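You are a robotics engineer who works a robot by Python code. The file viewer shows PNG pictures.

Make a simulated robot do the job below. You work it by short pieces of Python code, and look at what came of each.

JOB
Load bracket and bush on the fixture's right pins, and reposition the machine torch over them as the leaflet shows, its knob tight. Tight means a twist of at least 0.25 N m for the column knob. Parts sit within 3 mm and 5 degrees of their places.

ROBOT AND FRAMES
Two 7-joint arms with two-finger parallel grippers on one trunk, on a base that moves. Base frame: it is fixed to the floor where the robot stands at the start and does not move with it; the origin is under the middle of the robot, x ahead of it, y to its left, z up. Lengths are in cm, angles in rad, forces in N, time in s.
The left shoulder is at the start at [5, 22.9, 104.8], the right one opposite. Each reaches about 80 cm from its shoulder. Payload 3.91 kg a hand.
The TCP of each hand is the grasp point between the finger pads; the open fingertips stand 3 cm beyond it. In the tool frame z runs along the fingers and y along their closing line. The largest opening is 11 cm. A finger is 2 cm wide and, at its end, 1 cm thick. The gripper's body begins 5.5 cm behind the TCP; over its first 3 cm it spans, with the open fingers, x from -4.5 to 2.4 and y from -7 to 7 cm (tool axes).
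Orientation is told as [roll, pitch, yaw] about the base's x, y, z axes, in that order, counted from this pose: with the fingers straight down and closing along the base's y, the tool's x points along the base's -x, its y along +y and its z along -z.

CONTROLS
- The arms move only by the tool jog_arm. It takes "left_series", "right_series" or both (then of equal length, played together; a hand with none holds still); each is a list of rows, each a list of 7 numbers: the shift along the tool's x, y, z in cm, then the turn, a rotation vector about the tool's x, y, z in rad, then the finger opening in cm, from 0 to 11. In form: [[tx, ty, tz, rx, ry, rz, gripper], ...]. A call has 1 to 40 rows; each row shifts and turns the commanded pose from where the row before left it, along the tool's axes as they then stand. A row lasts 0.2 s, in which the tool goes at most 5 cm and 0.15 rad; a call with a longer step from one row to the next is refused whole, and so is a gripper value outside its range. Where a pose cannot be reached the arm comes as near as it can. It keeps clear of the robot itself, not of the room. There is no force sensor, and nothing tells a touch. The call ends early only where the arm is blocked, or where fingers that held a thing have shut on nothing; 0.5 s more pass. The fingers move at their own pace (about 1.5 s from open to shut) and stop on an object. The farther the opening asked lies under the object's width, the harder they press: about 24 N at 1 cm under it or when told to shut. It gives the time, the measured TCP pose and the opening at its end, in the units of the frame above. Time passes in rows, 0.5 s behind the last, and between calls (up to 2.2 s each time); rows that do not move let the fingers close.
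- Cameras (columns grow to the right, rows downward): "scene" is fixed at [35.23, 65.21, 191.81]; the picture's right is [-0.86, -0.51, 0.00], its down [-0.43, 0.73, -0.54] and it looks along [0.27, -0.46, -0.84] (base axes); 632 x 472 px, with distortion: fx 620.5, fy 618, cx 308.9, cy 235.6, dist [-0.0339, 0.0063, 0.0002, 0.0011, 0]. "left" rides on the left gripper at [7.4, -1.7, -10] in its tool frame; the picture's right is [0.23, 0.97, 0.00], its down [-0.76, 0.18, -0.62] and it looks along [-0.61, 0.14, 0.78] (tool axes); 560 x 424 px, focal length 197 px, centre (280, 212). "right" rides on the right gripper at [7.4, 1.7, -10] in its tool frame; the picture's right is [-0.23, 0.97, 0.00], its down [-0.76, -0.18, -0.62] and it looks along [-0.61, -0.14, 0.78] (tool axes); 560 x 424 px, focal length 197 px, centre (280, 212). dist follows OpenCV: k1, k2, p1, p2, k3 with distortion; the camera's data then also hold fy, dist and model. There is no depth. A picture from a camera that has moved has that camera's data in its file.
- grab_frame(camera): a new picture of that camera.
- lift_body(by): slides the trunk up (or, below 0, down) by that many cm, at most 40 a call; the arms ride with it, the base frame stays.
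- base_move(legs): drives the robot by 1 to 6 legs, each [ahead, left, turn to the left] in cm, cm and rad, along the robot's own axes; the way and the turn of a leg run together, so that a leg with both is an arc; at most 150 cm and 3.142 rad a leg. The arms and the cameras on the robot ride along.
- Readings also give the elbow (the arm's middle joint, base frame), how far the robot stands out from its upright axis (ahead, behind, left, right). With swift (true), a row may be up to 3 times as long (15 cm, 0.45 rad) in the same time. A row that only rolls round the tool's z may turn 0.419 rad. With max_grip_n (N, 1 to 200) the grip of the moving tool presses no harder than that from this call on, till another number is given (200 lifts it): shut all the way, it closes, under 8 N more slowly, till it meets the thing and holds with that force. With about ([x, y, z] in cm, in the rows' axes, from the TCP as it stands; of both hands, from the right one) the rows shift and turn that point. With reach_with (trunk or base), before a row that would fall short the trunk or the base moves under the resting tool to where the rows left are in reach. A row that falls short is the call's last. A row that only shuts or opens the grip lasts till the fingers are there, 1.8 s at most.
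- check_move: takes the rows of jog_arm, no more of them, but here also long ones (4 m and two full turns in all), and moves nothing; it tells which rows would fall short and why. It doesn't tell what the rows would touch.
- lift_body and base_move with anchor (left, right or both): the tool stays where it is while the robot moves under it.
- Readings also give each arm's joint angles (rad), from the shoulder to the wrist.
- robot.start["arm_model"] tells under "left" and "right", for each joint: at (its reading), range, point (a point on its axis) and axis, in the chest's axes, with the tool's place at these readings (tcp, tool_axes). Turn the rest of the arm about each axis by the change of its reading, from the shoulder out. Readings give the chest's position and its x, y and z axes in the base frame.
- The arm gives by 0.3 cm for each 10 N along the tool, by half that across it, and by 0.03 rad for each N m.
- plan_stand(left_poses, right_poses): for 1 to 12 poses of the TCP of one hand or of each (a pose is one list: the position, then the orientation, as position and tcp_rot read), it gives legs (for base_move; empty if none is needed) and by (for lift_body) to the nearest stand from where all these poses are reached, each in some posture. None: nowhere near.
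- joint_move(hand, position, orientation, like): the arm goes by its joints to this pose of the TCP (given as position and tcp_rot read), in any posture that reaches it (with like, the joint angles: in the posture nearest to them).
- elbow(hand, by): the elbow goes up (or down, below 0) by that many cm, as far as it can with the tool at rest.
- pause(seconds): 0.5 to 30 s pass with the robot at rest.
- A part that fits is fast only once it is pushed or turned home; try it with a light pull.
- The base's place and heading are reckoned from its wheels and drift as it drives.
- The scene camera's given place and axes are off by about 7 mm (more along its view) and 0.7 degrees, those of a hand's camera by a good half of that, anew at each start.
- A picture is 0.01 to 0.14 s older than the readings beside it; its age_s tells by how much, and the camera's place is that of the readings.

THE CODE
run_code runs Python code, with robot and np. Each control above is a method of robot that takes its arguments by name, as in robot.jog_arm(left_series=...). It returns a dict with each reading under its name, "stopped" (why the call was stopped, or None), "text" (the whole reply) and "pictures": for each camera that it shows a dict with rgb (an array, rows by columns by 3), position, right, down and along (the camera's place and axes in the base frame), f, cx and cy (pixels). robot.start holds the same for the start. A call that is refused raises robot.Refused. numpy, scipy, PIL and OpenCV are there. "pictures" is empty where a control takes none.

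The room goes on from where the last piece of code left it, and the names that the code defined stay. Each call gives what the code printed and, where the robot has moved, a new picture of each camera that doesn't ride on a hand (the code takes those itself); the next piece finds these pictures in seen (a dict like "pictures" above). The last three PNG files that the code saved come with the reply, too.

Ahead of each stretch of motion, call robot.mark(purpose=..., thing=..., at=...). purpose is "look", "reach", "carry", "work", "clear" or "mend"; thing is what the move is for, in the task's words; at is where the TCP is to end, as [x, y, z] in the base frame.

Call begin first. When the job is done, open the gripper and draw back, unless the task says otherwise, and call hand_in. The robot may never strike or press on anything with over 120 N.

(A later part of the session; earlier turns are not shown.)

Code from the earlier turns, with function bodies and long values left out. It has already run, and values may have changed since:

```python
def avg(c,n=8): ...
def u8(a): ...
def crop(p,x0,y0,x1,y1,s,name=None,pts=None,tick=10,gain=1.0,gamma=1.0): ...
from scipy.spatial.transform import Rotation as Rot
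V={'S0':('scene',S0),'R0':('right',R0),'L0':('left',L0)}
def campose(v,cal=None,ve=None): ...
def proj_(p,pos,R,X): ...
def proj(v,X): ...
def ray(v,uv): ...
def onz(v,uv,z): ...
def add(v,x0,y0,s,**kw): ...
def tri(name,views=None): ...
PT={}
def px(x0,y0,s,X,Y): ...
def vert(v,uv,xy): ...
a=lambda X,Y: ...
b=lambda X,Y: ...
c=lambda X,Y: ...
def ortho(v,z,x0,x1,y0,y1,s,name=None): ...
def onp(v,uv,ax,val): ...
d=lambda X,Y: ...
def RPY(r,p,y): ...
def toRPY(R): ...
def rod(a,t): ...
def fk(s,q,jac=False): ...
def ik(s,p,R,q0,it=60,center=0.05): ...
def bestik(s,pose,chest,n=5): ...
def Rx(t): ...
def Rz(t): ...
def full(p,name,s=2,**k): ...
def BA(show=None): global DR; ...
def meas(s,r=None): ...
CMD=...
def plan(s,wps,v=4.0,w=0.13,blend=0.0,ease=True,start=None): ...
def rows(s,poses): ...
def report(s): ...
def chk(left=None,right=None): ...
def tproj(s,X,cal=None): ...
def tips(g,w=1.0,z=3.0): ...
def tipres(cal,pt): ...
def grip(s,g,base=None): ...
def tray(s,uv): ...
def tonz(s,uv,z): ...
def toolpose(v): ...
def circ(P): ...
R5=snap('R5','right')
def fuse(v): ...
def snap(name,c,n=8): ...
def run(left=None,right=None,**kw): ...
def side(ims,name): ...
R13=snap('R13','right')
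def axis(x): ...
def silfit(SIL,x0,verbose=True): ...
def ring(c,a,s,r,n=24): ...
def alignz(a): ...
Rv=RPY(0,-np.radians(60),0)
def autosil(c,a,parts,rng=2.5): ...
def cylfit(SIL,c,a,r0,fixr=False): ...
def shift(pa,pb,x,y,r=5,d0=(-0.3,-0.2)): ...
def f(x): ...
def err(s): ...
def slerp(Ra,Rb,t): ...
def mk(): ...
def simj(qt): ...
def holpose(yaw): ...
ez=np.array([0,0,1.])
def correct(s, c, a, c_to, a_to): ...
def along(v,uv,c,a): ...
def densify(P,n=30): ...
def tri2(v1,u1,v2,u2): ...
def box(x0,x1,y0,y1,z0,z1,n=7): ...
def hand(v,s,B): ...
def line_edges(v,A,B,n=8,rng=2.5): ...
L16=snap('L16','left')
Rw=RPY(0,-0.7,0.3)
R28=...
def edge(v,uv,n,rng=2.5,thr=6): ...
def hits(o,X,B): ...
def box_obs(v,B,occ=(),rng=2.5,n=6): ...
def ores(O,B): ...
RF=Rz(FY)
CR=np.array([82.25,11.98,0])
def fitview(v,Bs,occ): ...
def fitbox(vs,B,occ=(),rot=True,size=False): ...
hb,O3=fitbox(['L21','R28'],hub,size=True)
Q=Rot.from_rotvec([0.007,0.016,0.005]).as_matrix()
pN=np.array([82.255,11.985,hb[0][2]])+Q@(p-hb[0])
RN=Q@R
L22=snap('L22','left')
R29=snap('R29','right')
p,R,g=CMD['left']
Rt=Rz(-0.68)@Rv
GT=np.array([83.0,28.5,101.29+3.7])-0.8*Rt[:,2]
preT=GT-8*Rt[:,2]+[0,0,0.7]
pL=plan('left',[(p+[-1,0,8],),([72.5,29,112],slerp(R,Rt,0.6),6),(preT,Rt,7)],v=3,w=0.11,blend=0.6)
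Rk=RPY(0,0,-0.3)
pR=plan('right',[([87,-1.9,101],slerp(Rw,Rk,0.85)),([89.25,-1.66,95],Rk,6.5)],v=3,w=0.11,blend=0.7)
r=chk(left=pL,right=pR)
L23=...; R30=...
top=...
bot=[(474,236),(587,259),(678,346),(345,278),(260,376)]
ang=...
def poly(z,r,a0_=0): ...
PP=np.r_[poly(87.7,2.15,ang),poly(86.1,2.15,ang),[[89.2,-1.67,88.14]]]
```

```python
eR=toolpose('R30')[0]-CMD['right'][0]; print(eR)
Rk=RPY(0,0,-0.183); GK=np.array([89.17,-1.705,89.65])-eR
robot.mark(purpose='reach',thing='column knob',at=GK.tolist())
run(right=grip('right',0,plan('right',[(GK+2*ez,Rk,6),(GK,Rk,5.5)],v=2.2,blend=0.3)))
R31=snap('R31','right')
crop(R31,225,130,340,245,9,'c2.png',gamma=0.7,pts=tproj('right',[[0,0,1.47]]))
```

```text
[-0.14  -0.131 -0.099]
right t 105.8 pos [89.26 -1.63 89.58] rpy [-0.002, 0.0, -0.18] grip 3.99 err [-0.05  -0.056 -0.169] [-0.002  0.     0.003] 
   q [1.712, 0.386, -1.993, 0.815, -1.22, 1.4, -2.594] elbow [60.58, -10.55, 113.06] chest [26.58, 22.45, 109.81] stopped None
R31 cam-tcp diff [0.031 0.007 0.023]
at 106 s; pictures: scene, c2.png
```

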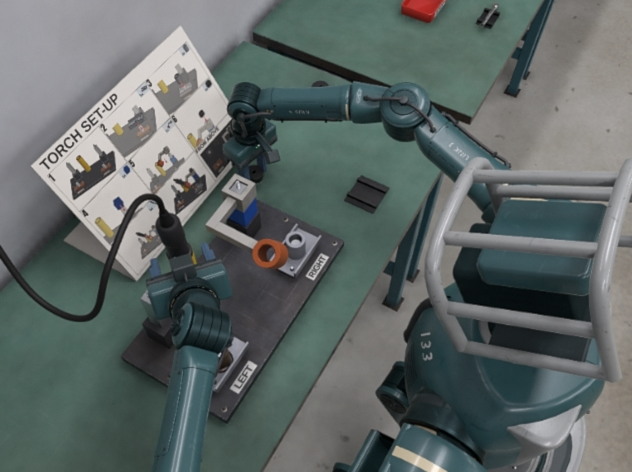

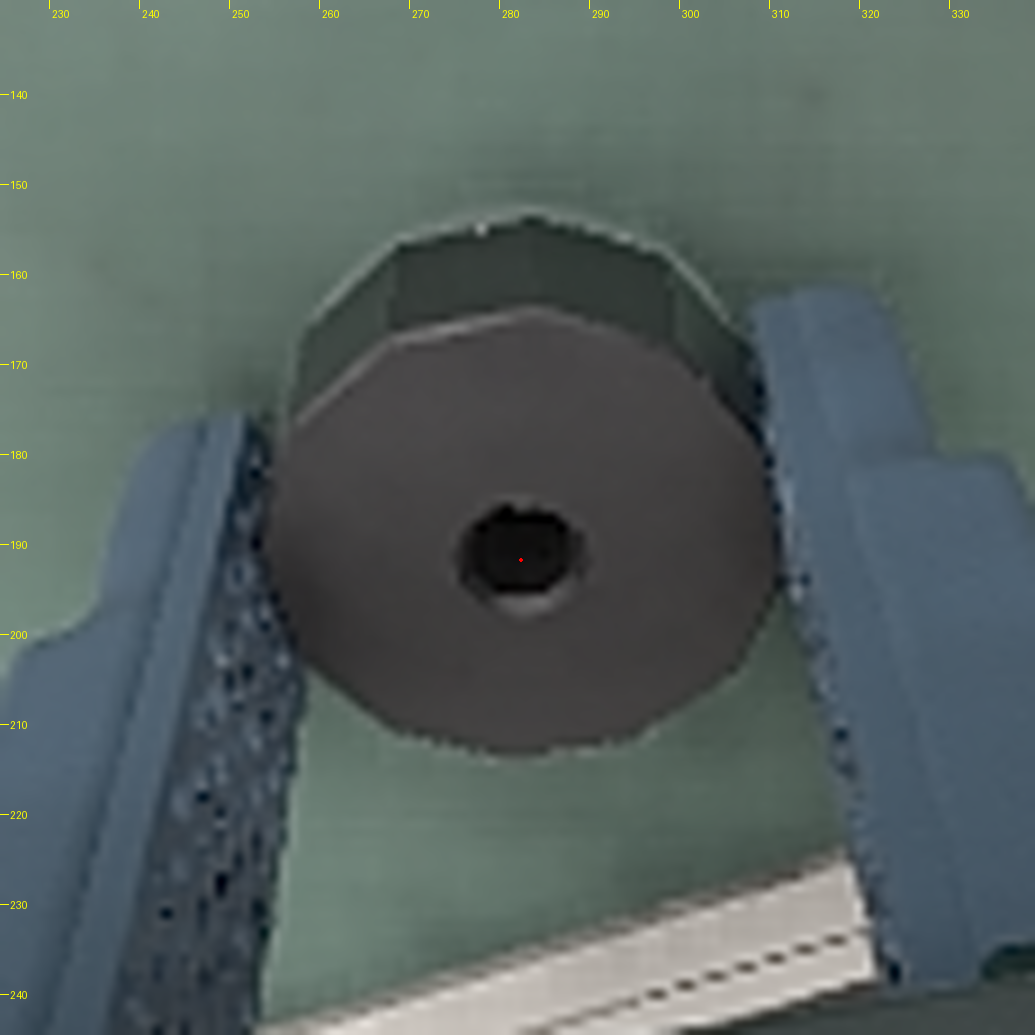

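```python
Y0=0.3; KT=np.array([82.33,12.04,108.3])
pl=plan('right',[(GK+[-0.5,0,5],),([84,2,110.3],RPY(0,0,0.1)),(KT+2*ez,RPY(0,0,Y0)),(KT,)],v=3,w=0.1,blend=0.45)
turn=[(KT-1*ez,RPY(0,0,Y0-0.4*k),0) for k in range(1,15)]
r=chk(right=pl+turn)
r=chk(right=pl)
if 'every row' in r['text']:
    robot.mark(purpose='carry',thing='column knob',at=KT.tolist())
    run(right=pl)
    R32=snap('R32','right'); L24=snap('L24','left',16)
    crop(R32,215,90,355,245,7,'c1.png',gamma=0.8)
    side([crop(p,145,90,215,160,10) for p in (L23,L24)],'c2.png')
```

```text
28 rows: every row is in reach
14 rows: every row is in reach
right t 109.0 pos [ 82.24  12.19 108.28] rpy [-0.001, -0.003, 0.3] grip 3.99 err [-0.09  0.15 -0.02] [-0.    -0.003 -0.   ] 
   q [2.044, 0.26, -1.854, 1.042, -1.107, 1.674, -2.702] elbow [59.18, -6.33, 123.31] chest [26.59, 22.44, 109.84] stopped None
R32 cam-tcp diff [ 0.047 -0.133 -0.056]
L24 cam-tcp diff [-0.118 -0.066  0.048]
at 109 s; pictures: scene, c1.png, c2.png
```

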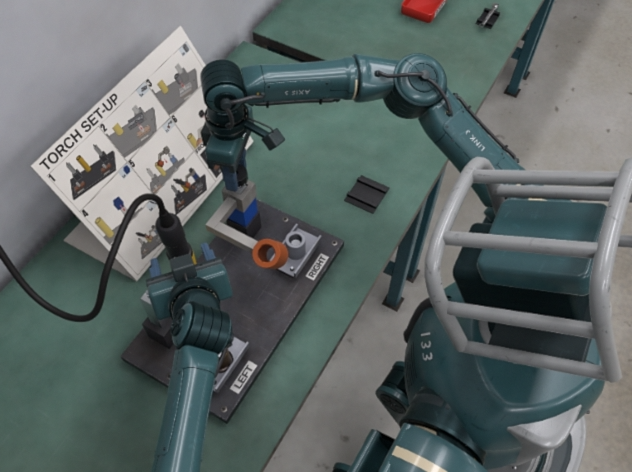

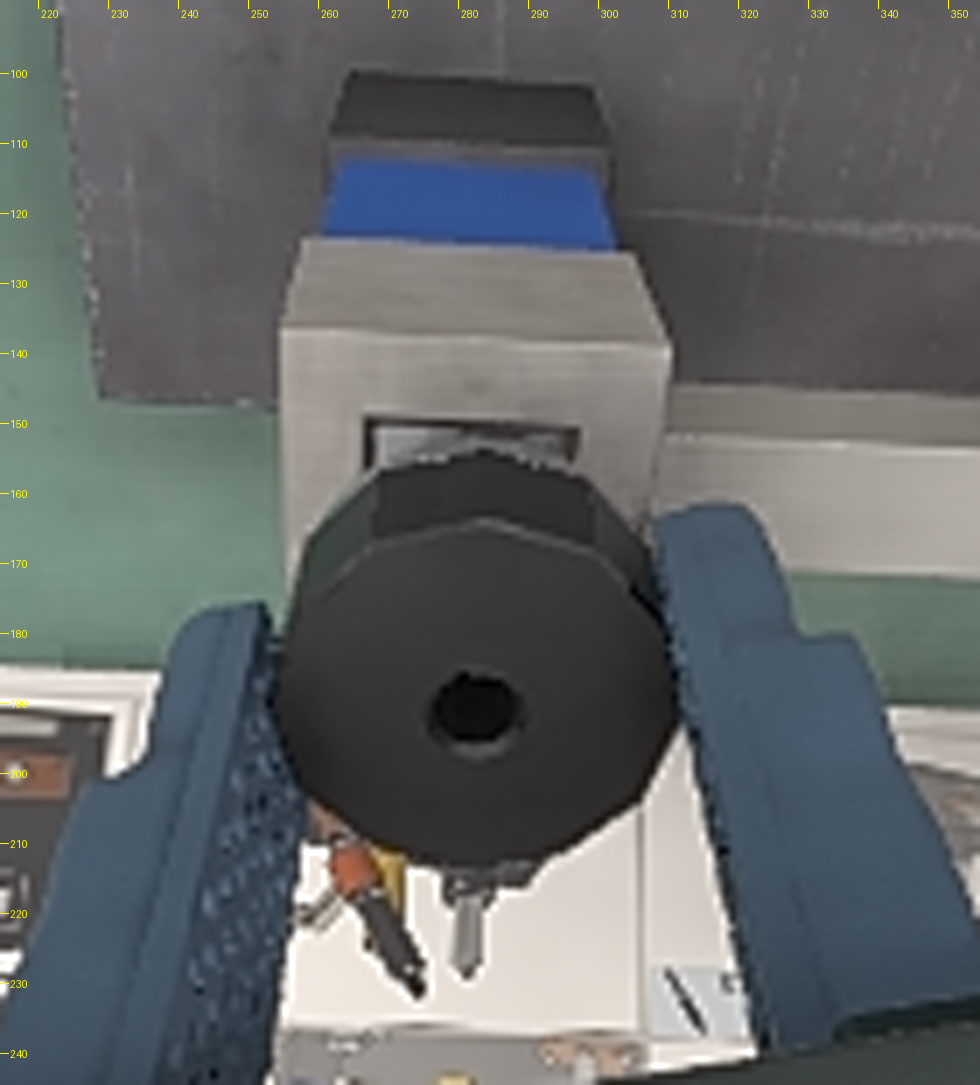

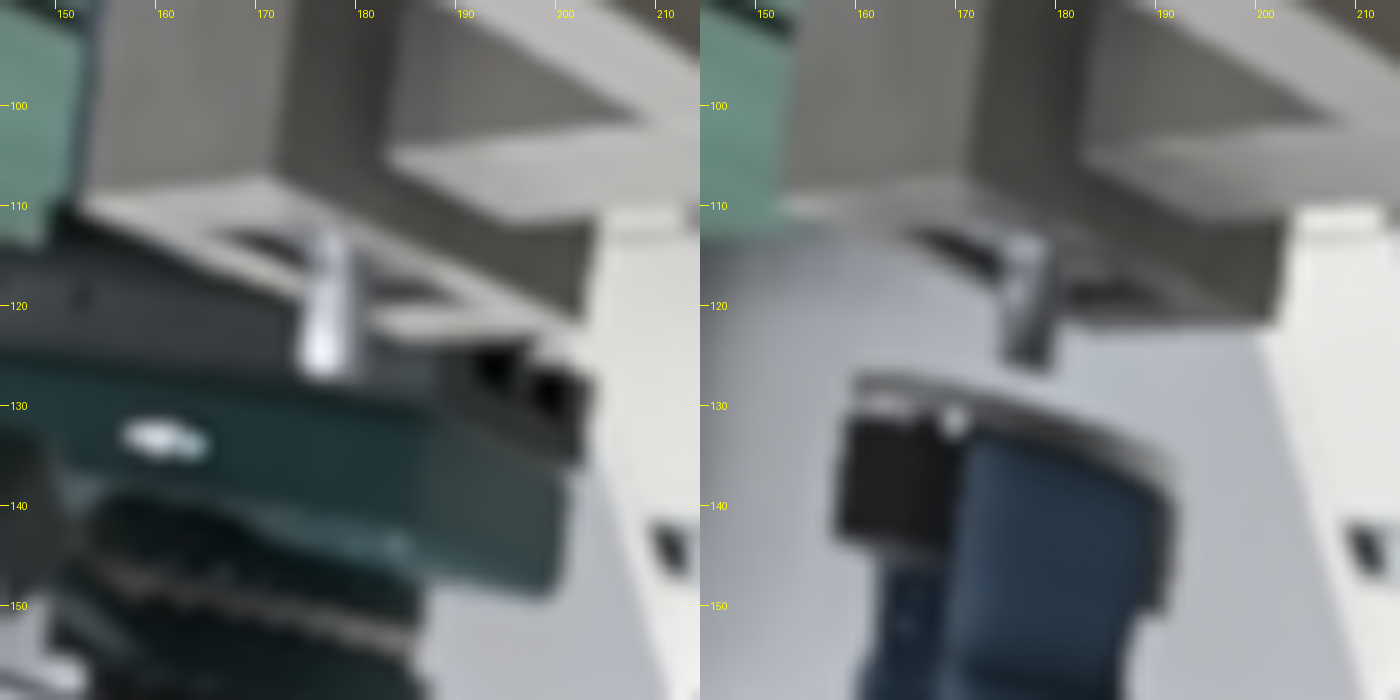

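```python
ped=(CR+[0,0,90.75],RF,np.array([2.36,2.36,2.7])); spc=(CR+[0.02,0,96.0],RF,np.array([2.08,2.08,2.455])); hub=(CR+[0,0,100.43],RF,np.array([2.228,2.228,1.962]))
fitview('R32',[ped,spc,hub],[]); tp,tR=toolpose('R32')
X=np.array([tonz('right',px(215,90,7,*u),1.43) for u in [(484,518),(592,540),(660,607),(679,716),(641,800),(563,853),(390,855),(310,800),(271,705),(293,615),(374,540)]]); cc,rr=circ(X); print(cc,2*rr)
kb=tp+tR@np.r_[cc,3.6]; print('knob bottom',kb,'tcp',tp)
def lat(v,uv,P):
    o,d=ray(v,uv); n=np.cross(d,ez); n/=np.linalg.norm(n); return (o-P)@n,n
for nm,us in dict(stud=[(302,345),(354,350)],knob=[(139,480),(471,560)],hub=[(84,150),(584,270)]).items():
    L=[lat('L24',px(145,90,10,*u),CR) for u in us]; print(nm,[l[0] for l in L],np.mean([l[0] for l in L]),L[0][1])
print('stud top z',vert('L24',px(145,90,10,327,369),CR),'knob bottom z',vert('L24',px(145,90,10,312,420),CR))
for v in ('R29','R13','R16','R23'):
    S_=autosil(CR+[0,0,103],ez,{'s':(-0.2,0.5,0.39,[v])},rng=2); L=[lat(v,u,CR) for _,u in S_['s']]; a_=np.array([l[0] for l in L])
    if (a_>0).any() and (a_<0).any(): print(v,np.median(a_[a_>0]),np.median(a_[a_<0]),L[0][1])
```

```text
R32 view shift [-0.015 -0.006 -0.045] 0.18490664521958342 79
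[0.096 0.037] 4.106372188739632
knob bottom [ 82.172  12.119 104.614] tcp [ 82.259  12.114 108.214]
stud [np.float64(0.37595680053876995), np.float64(-0.24154459504526435)] 0.0672061027467528 [-0.874 -0.485  0.   ]
knob [np.float64(2.042624220339931), np.float64(-2.007875523364843)] 0.017374348487544156 [-0.898 -0.439  0.   ]
hub [np.float64(3.0080796773913563), np.float64(-2.9450041181659956)] 0.03153777961268034 [-0.911 -0.412  0.   ]
stud top z [ 82.207  11.955 103.823] knob bottom z [ 82.117  11.905 104.532]
R29 0.3656472459765476 -0.37446467127536015 [ 0.729 -0.684  0.   ]
R13 0.18547343379952114 -0.35203618017050203 [ 0.088 -0.996  0.   ]
R23 0.3509683424072799 -0.36760788960137486 [-0.838 -0.545  0.   ]
at 109 s; pictures: none, as the robot has not moved
```

```python
kT=np.array([0.06,0.03,0])
p,R,g=CMD['right']; AX=p+R@kT+[0.05,-0.145,0]
def kpose(yaw,z,g=0):
    R=RPY(0,0,yaw); return (np.array([AX[0],AX[1],z])-R@kT,R,g)
robot.mark(purpose='carry',thing='column knob',at=kpose(Y0,107.1)[0].tolist())
run(right=[kpose(Y0,z) for z in (108.1,107.8,107.5,107.25,107.1)])
def knobz(v):
    # height of the knob's lower rim seen by the waiting left camera
    im=V[v][1]['rgb']; return im
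R33=snap('R33','right'); L25=snap('L25','left',16)
side([crop(p,215,90,355,245,5,gamma=0.8) for p in (R32,R33)],'c1.png')
side([crop(p,145,90,215,160,10) for p in (L24,L25)],'c2.png')
fitview('R33',[ped,spc,hub],[]); print(toolpose('R33')[0])
```

```text
right t 110.3 pos [ 82.3   11.99 107.01] rpy [-0.001, -0.003, 0.3] grip 3.99 err [-0.08   0.095 -0.09 ] [-0.    -0.003 -0.   ] 
   q [2.028, 0.274, -1.857, 1.068, -1.117, 1.651, -2.693] elbow [59.09, -6.74, 122.59] chest [26.59, 22.45, 109.84] stopped None
R33 cam-tcp diff [ 0.027 -0.243  0.004]
L25 cam-tcp diff [-0.103 -0.026  0.027]
R33 view shift [ 0.002  0.042 -0.017] 0.1933879792705089 77
[ 82.315  11.908 106.994]
at 110 s; pictures: scene, c1.png, c2.png
```

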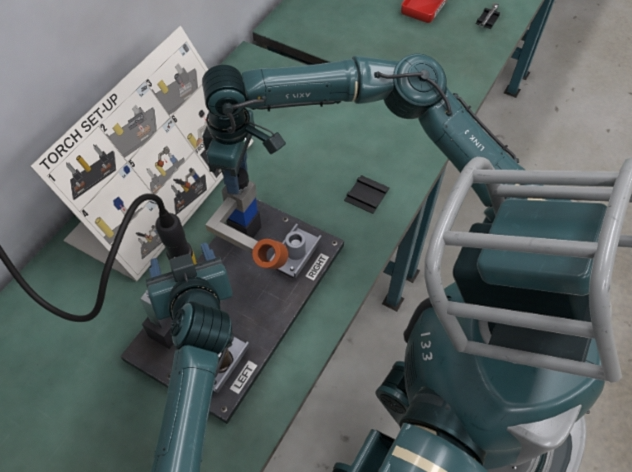

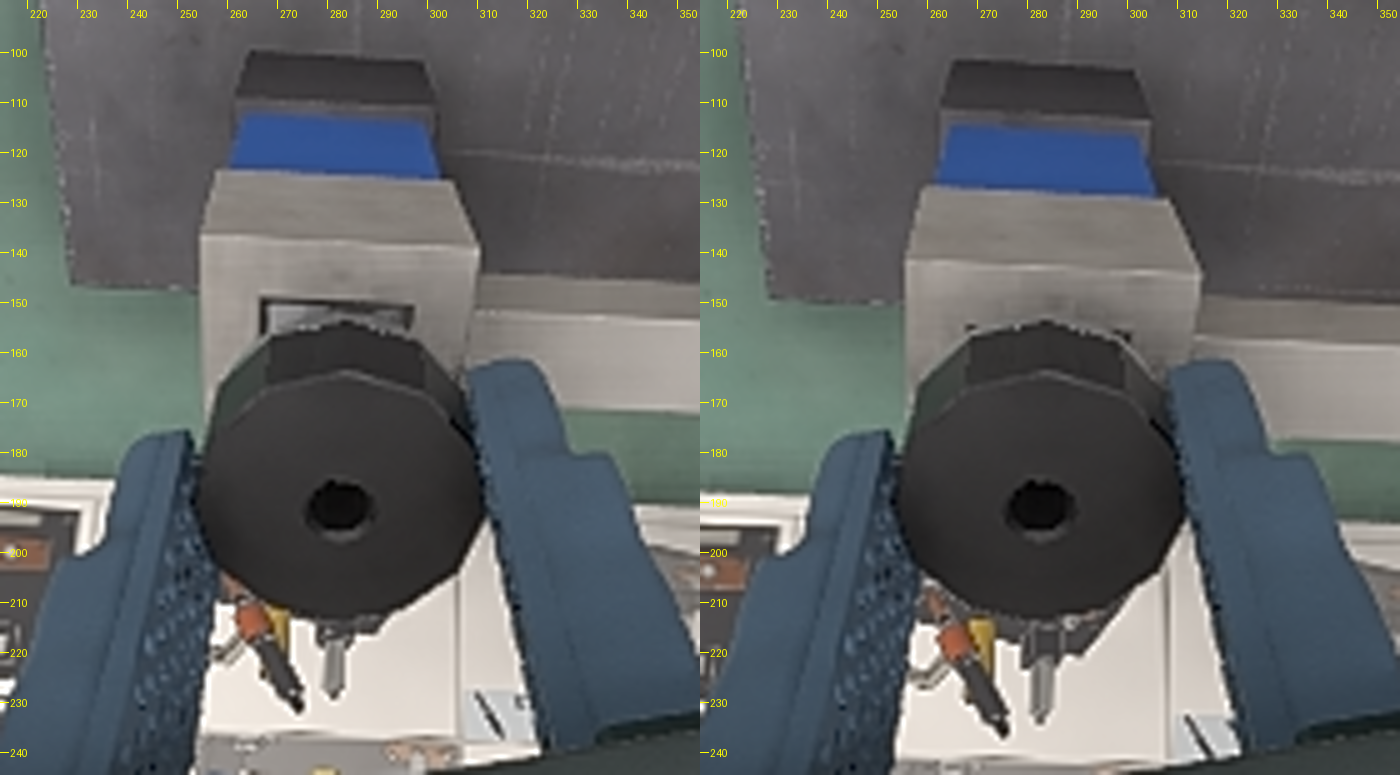

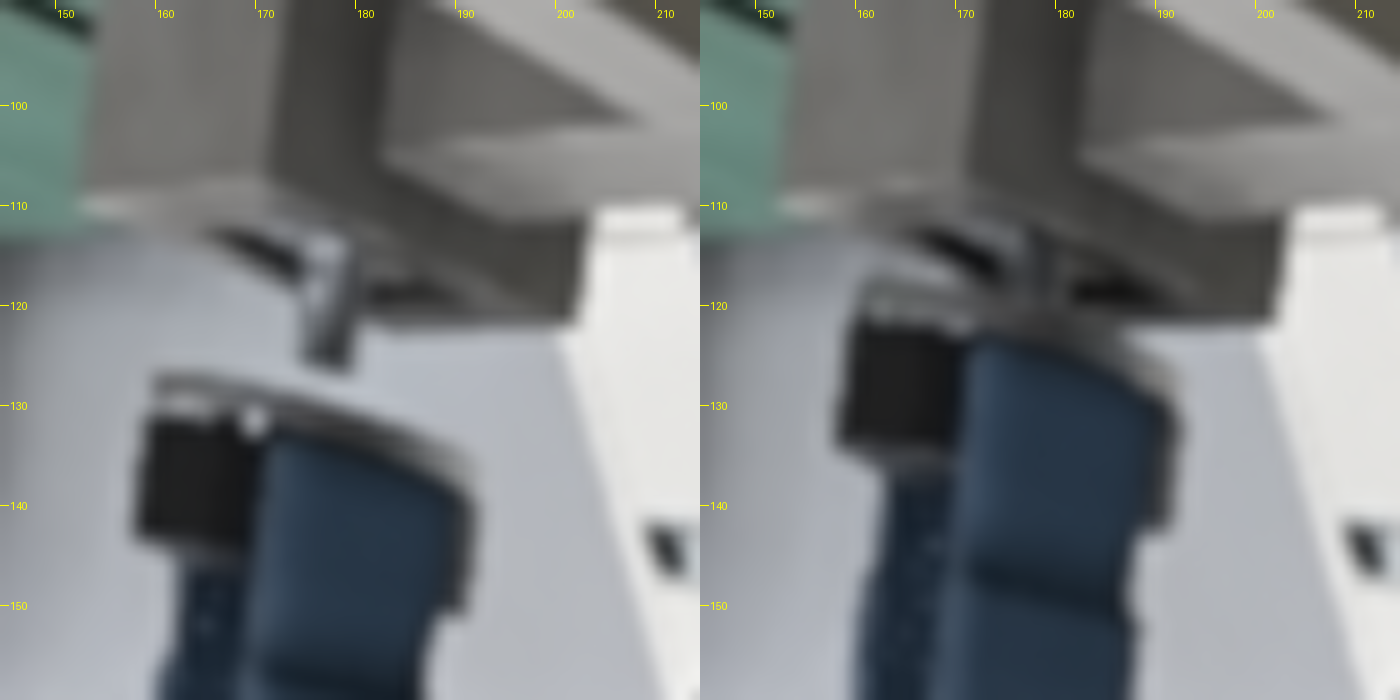

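```python
AX=AX+[0,0.03,0]
KN=[]
def kstate(nm):
    pR_=snap('R'+nm,'right'); pL_=snap('L'+nm,'left',12)
    fitview('R'+nm,[ped,spc,hub],[]); tp,tR=toolpose('R'+nm); e=tp-CMD['right'][0]
    print('>> tcp',tp,'yaw',toRPY(tR)[2],'err',e,'gap',tp[2]-3.6-102.39,'rot err',Rot.from_matrix(tR@CMD['right'][1].T).as_rotvec()); return tp,e
robot.mark(purpose='work',thing='column knob',at=kpose(Y0,106.6)[0].tolist())
run(right=[kpose(Y0,z) for z in (106.85,106.65)])
tp,e=kstate('k1')
side([crop(V[v][1],145,90,215,160,10) for v in ('L25','Lk1')],'c2.png')
```

```text
right t 110.9 pos [ 82.23  12.04 106.64] rpy [0.001, -0.003, 0.3] grip 3.99 err [-0.15   0.115 -0.01 ] [ 0.002 -0.003  0.   ] 
   q [2.023, 0.278, -1.859, 1.077, -1.119, 1.644, -2.69] elbow [59.4, -7.36, 122.42] chest [26.58, 22.47, 109.84] stopped None
Rk1 cam-tcp diff [ 0.031 -0.044  0.02 ]
Lk1 cam-tcp diff [-0.103 -0.016  0.017]
Rk1 view shift [ 0.031 -0.058 -0.02 ] 0.19713451831436085 80
>> tcp [ 82.278  11.951 106.631] yaw 0.2994586142843654 err [-0.102  0.026 -0.019] gap 0.6409149617610552 rot err [ 0.001 -0.003 -0.001]
at 111 s; pictures: scene, c2.png
```

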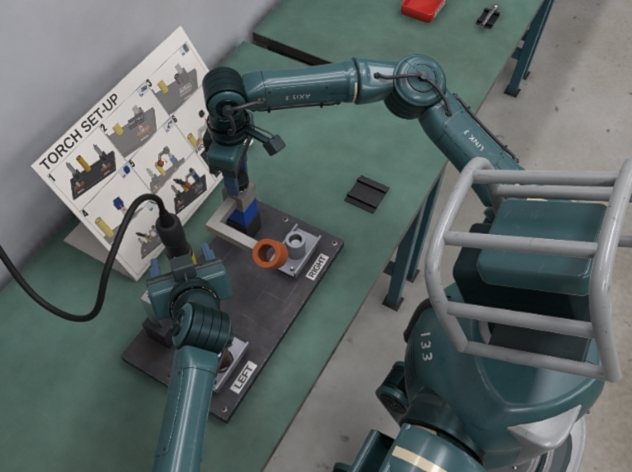

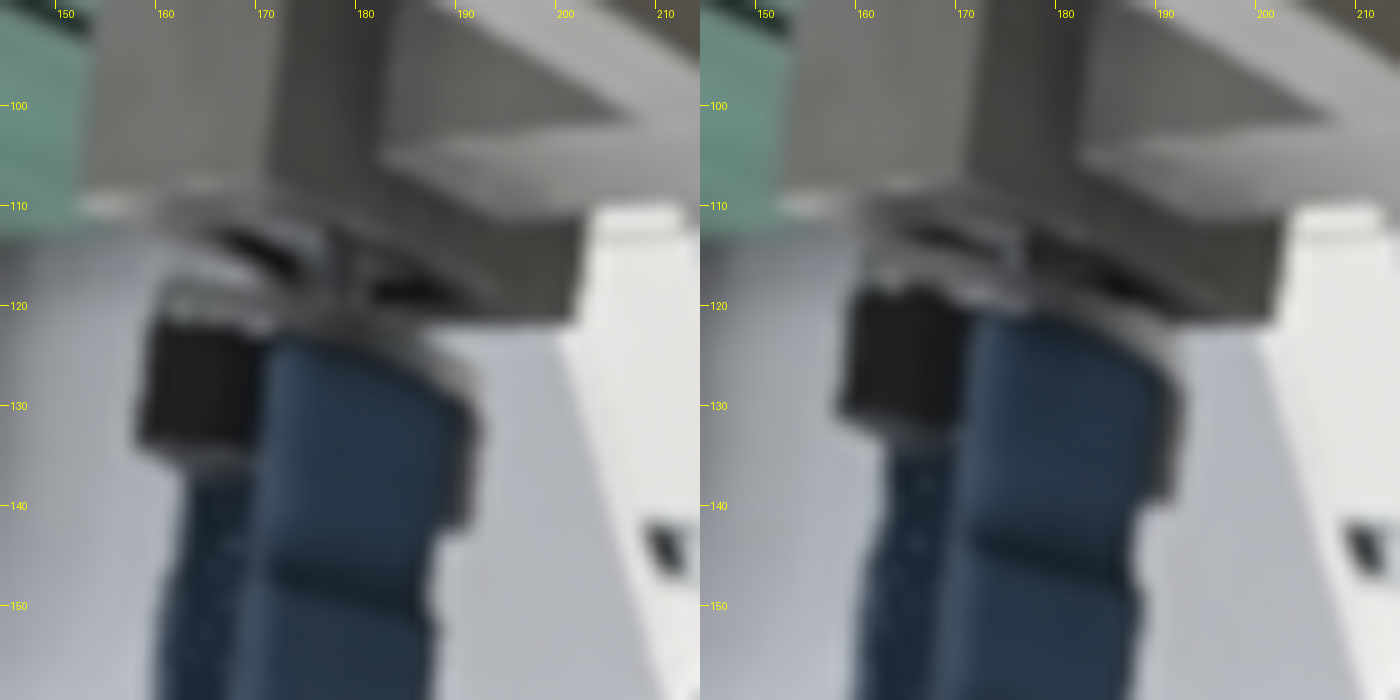

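```python
def turn(y0,y1,z0,z1,step=0.3,g=0):
    n=int(np.ceil(abs(y1-y0)/step))+1; w=np.ones(n); w[[0,-1]]=0.5; u=np.cumsum(w)/w.sum()
    return [kpose(y0+(y1-y0)*t,z0+(z1-z0)*t,g) for t in u]
pl=[kpose(Y0,106.48)]+turn(Y0,Y0-3,106.48,106.33)
try:
    run(right=pl)
except robot.Refused as ex:
    print(ex); run(right=[kpose(Y0,106.48)]+turn(Y0,Y0-3,106.48,106.33,0.145))
tp,e=kstate('k2')
side([crop(V[v][1],145,90,215,160,10) for v in ('Lk1','Lk2')],'c2.png')
side([crop(V[v][1],215,90,355,245,5,gamma=0.8) for v in ('Rk1','Rk2')],'c1.png')
```

```text
right t 113.7 pos [ 82.28  11.92 106.64] rpy [0.001, 0.003, -2.697] grip 3.99 err [ 0.033 -0.017  0.31 ] [ 0.    -0.003  0.003] 
   q [2.176, 0.202, -2.187, 1.075, -0.831, 1.497, 0.208] elbow [57.53, -4.95, 126.39] chest [26.75, 22.54, 109.94] stopped None
Rk2 cam-tcp diff [-0.117  0.014 -0.144]
Lk2 cam-tcp diff [-0.119 -0.059  0.027]
Rk2 view shift [-0.018  0.058 -0.042] 0.1613125733396779 68
>> tcp [ 82.196  11.99  106.531] yaw -2.697010433276385 err [-0.051  0.053  0.201] gap 0.5406785089275843 rot err [ 0.001 -0.002  0.003]
at 114 s; pictures: scene, c2.png, c1.png
```

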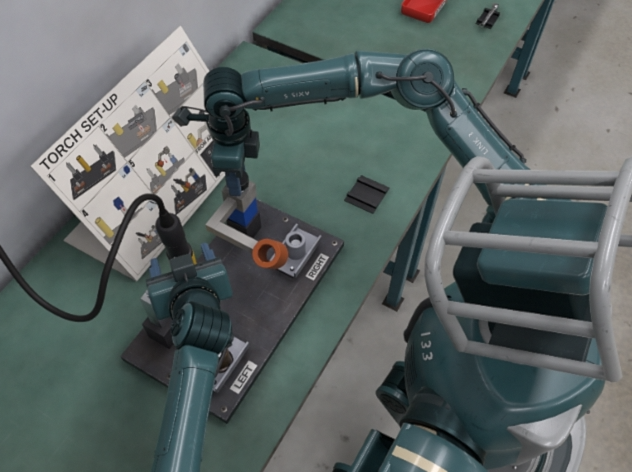

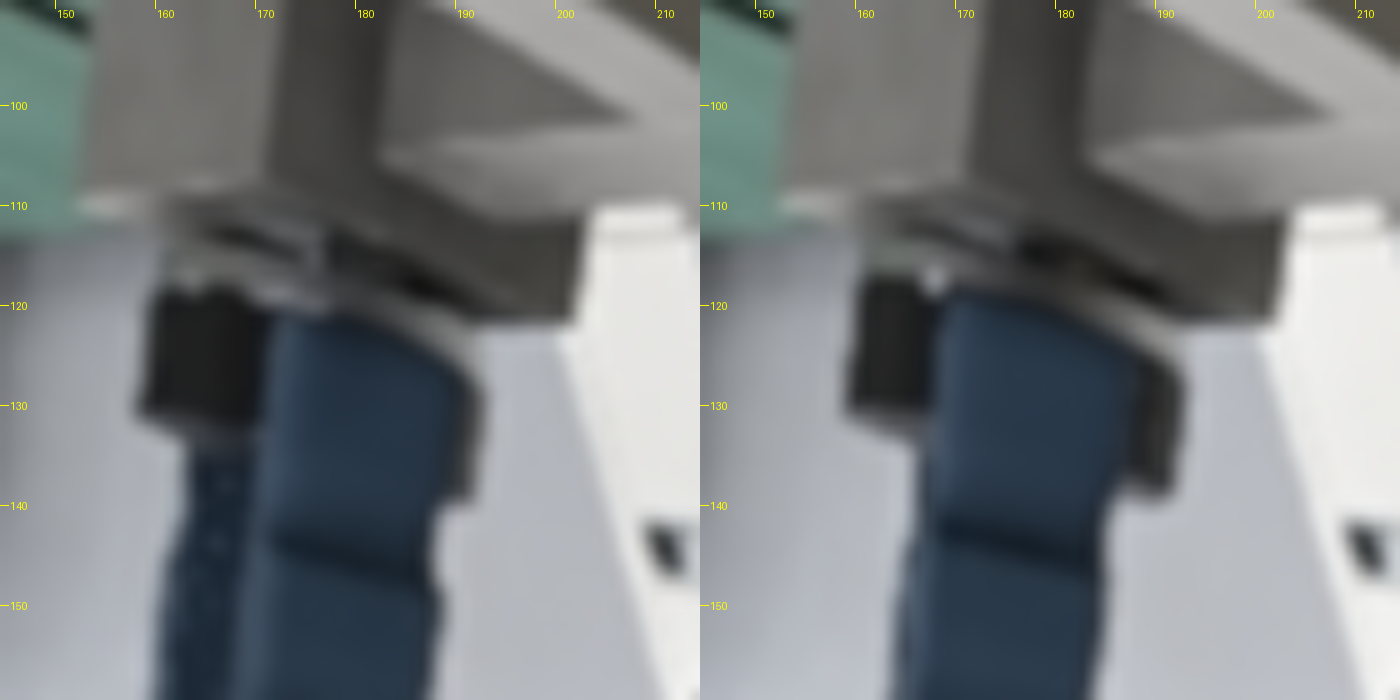

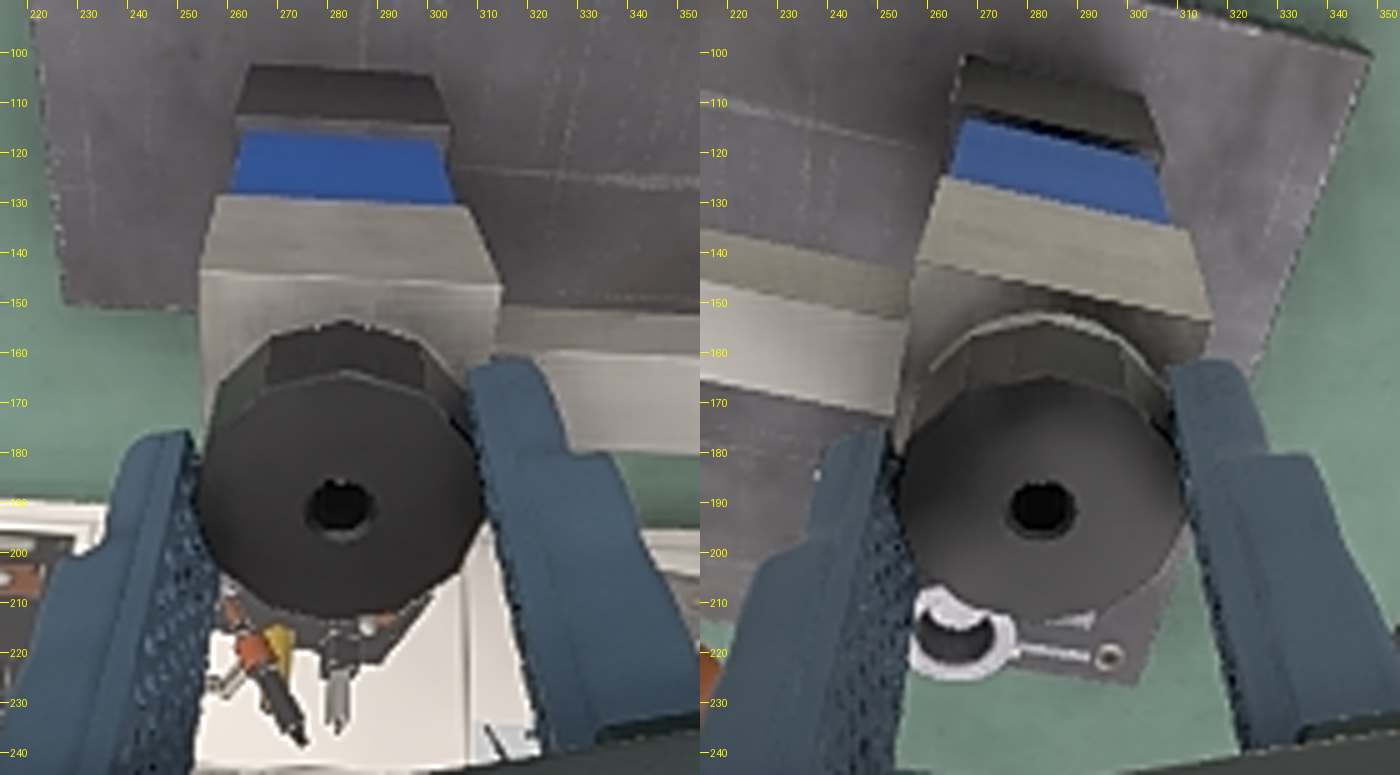

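```python
run(right=turn(Y0-3,Y0-5.6,106.33,106.28))
tp,e=kstate('k3')
side([crop(V[v][1],150,100,205,150,9) for v in ('Lk1','Lk2','Lk3')],'c2.png')
side([crop(V[v][1],235,90,335,245,5,gamma=0.8) for v in ('Rk1','Rk2','Rk3')],'c1.png')
```

```text
right t 116.0 pos [ 82.17  11.97 106.48] rpy [-0.003, 0.003, 0.986] grip 3.99 err [-0.202  0.001  0.2  ] [-0.004 -0.001  0.003] 
   q [2.201, 0.176, -2.251, 1.068, -0.773, 1.48, 2.784] elbow [57.16, -4.36, 126.94] chest [26.66, 22.34, 109.81] stopped None
Rk3 cam-tcp diff [0.078 0.088 0.093]
Lk3 cam-tcp diff [-0.119 -0.069  0.017]
Rk3 view shift [ 0.094  0.003 -0.017] 0.17434230019544616 94
>> tcp [ 82.293  12.008 106.499] yaw 0.9857476098127647 err [-0.079  0.038  0.219] gap 0.5089324356624587 rot err [-0.005  0.     0.003]
at 116 s; pictures: scene, c2.png, c1.png
```

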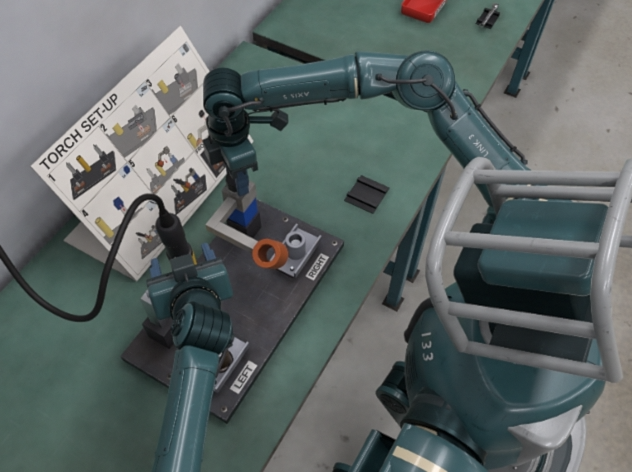

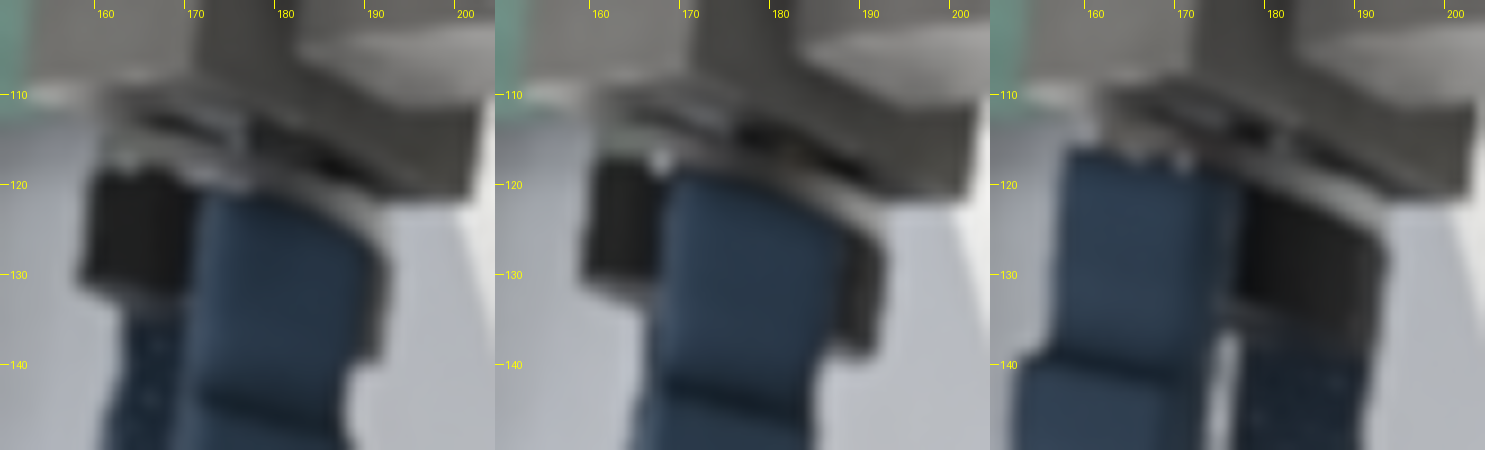

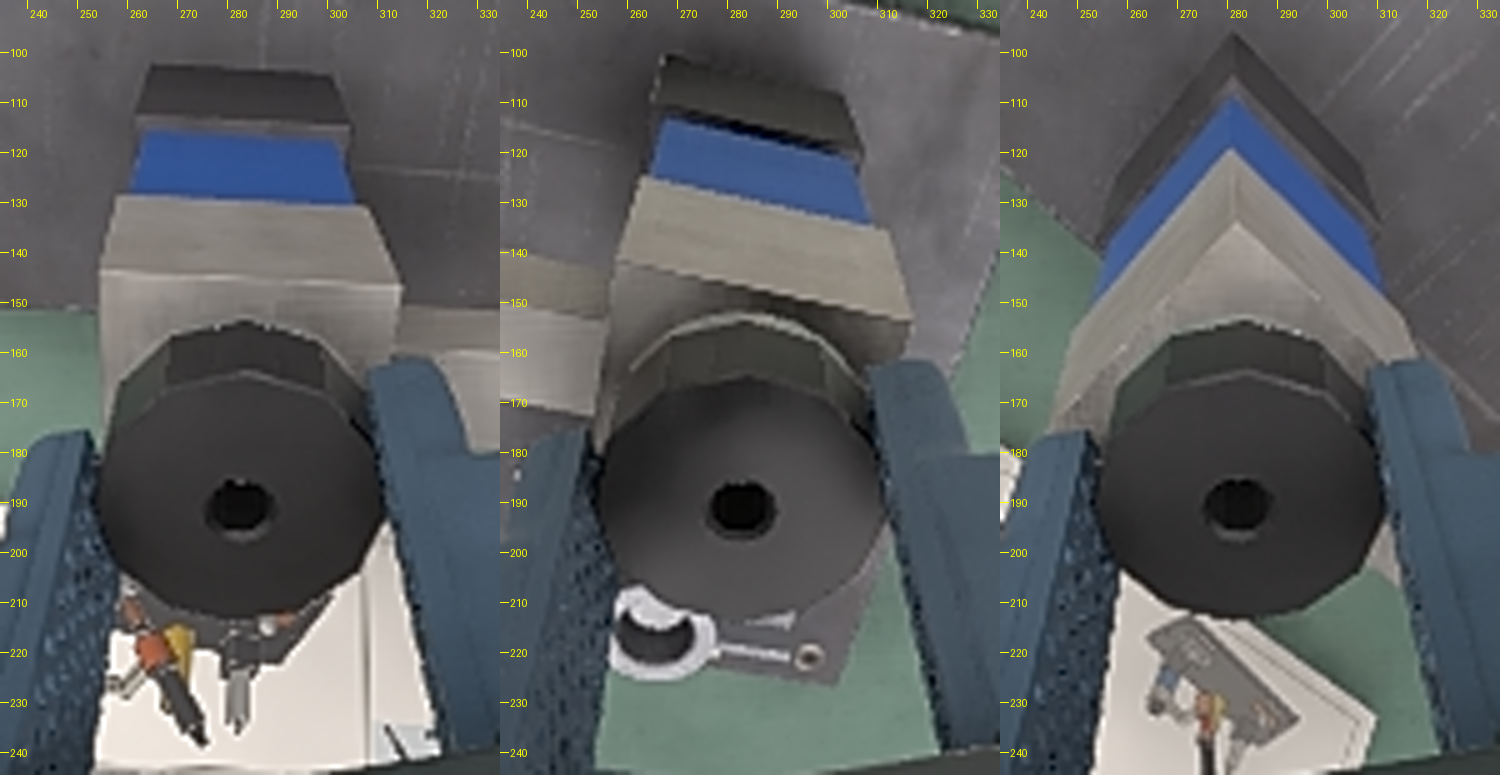

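```python
YW=Y0-5.6; kT=np.array([0.0,0.0,0]); AX=np.array([82.33,11.95,0])
def rewind(y,z,k=10):
    y2=y+k*np.pi/6
    pl=[kpose(y,z,0),kpose(y,z,5.2)]+turn(y,y2,z,z,0.4,5.2)
    run(right=pl); return y2
robot.mark(purpose='work',thing='column knob',at=kpose(0,106.5)[0].tolist())
YW=rewind(YW,106.55)
tp,e=kstate('k4')
side([crop(V[v][1],150,100,205,150,9) for v in ('Lk1','Lk3','Lk4')],'c2.png')
side([crop(V[v][1],235,90,335,245,5,gamma=0.8) for v in ('Rk1','Rk3','Rk4')],'c1.png')
```

```text
right t 120.0 pos [ 82.16  12.06 106.53] rpy [-0.004, -0.002, -0.059] grip 5.19 err [-0.17  0.11 -0.02] [-0.004 -0.002  0.005] 
   q [1.92, 0.293, -1.663, 1.079, -1.286, 1.737, -2.292] elbow [60.01, -7.73, 120.01] chest [26.6, 22.35, 109.75] stopped None
Rk4 cam-tcp diff [-0.026 -0.063 -0.078]
Lk4 cam-tcp diff [-0.129 -0.059  0.027]
Rk4 view shift [ 0.148 -0.058 -0.088] 0.2729316161191136 102
>> tcp [ 82.295  11.971 106.403] yaw -0.058649160281402636 err [-0.035  0.021 -0.147] gap 0.4127336143503726 rot err [-0.004 -0.002  0.005]
at 120 s; pictures: scene, c2.png, c1.png
```

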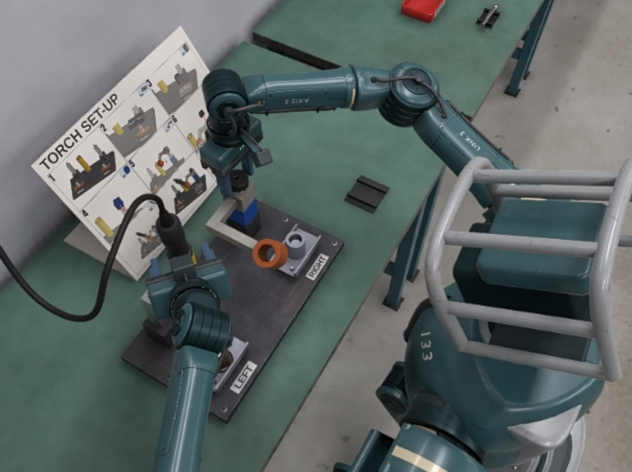

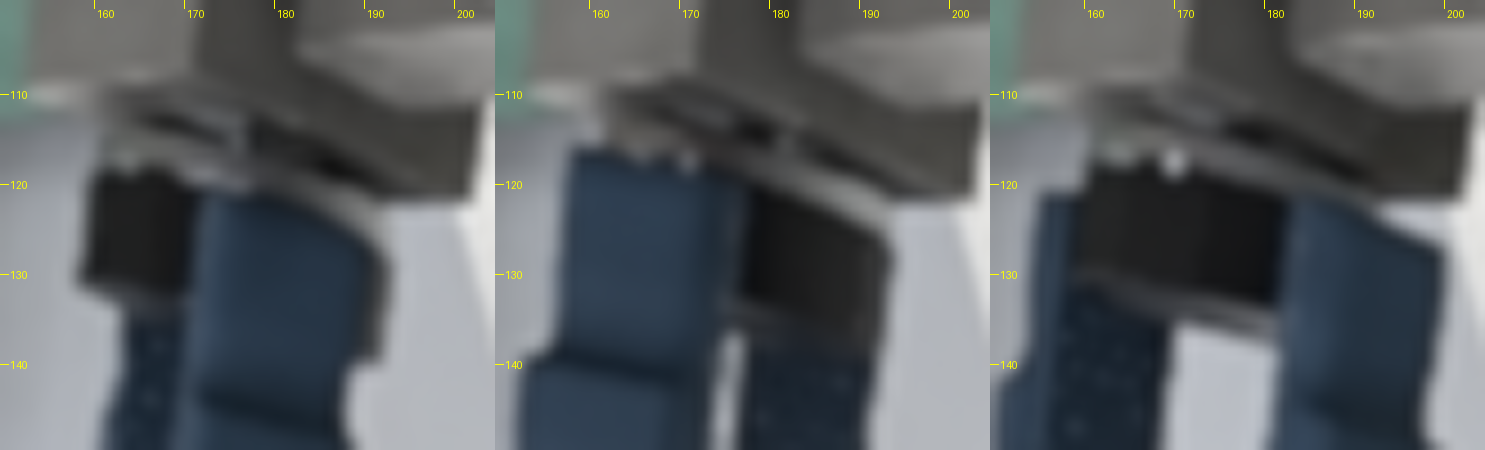

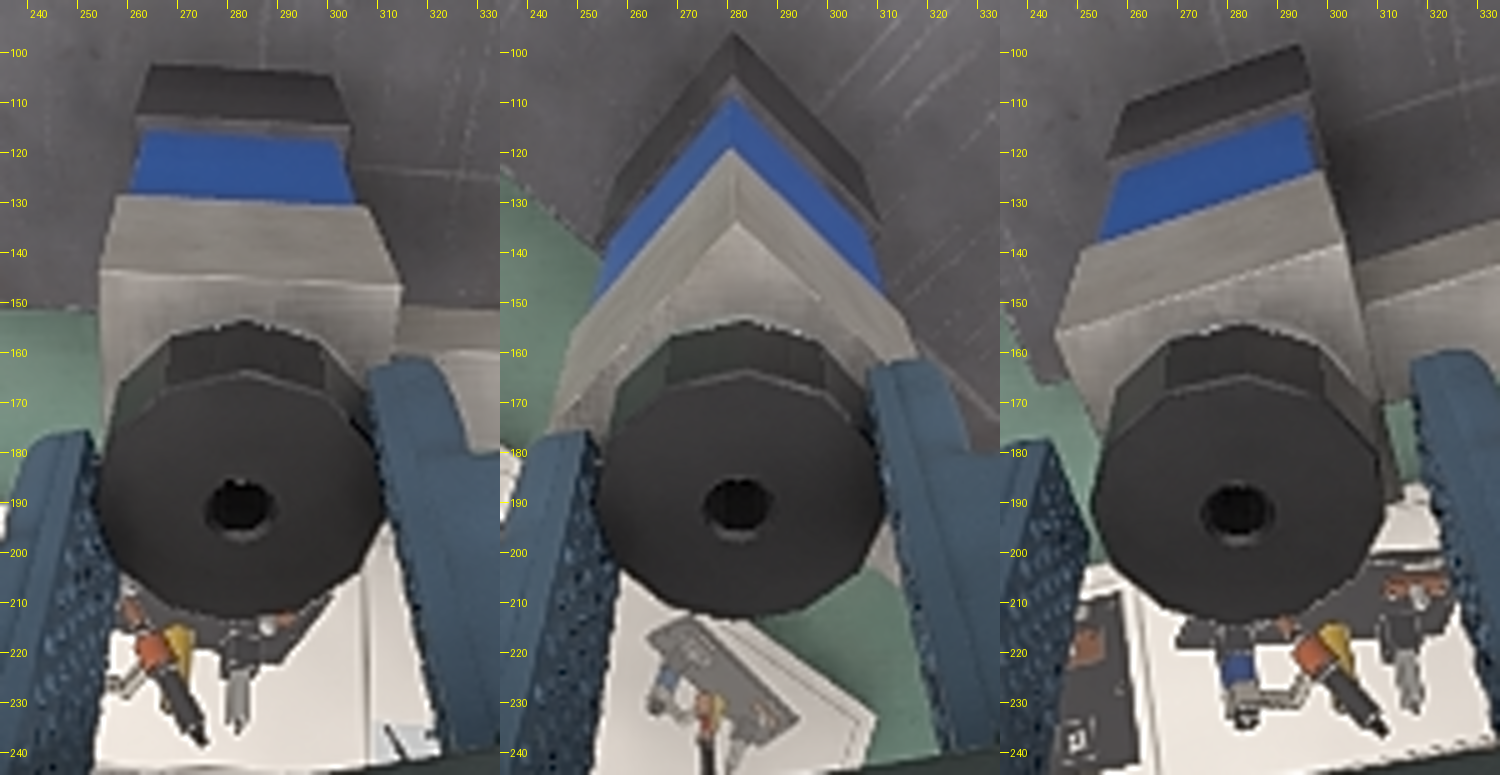

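```python
y2=YW+np.pi/6; AX=np.array([82.33,11.95,0])
pl=turn(YW,y2,106.55,106.55,0.4,5.2)+[kpose(y2,106.55,0),kpose(y2,106.5,0),kpose(y2,106.45,0)]+turn(y2,y2-5.76,106.45,106.27,0.33)
run(right=pl,max_grip_n=13); YW=y2-5.76
tp,e=kstate('k5')
side([crop(V[v][1],150,100,205,150,9) for v in ('Lk3','Lk5')],'c2.png')
side([crop(V[v][1],235,90,335,245,5,gamma=0.8) for v in ('Rk3','Rk5')],'c1.png')
```

```text
right t 126.4 pos [ 82.25  11.96 106.44] rpy [-0.002, -0.002, 0.983] grip 4.02 err [-0.08  0.01  0.17] [ 0.001 -0.003  0.   ] 
   q [2.189, 0.195, -2.217, 1.08, -0.806, 1.482, 2.805] elbow [57.46, -4.97, 126.73] chest [26.63, 22.44, 109.67] stopped None
Rk5 cam-tcp diff [-0.057  0.069 -0.072]
Lk5 cam-tcp diff [-0.129 -0.059  0.027]
Rk5 view shift [ 0.051 -0.007 -0.025] 0.1915944808048595 89
>> tcp [ 82.274  11.984 106.378] yaw 0.9825221832847119 err [-0.056  0.034  0.108] gap 0.3882780435906312 rot err [ 0.    -0.003 -0.   ]
at 126 s; pictures: scene, c2.png, c1.png
```

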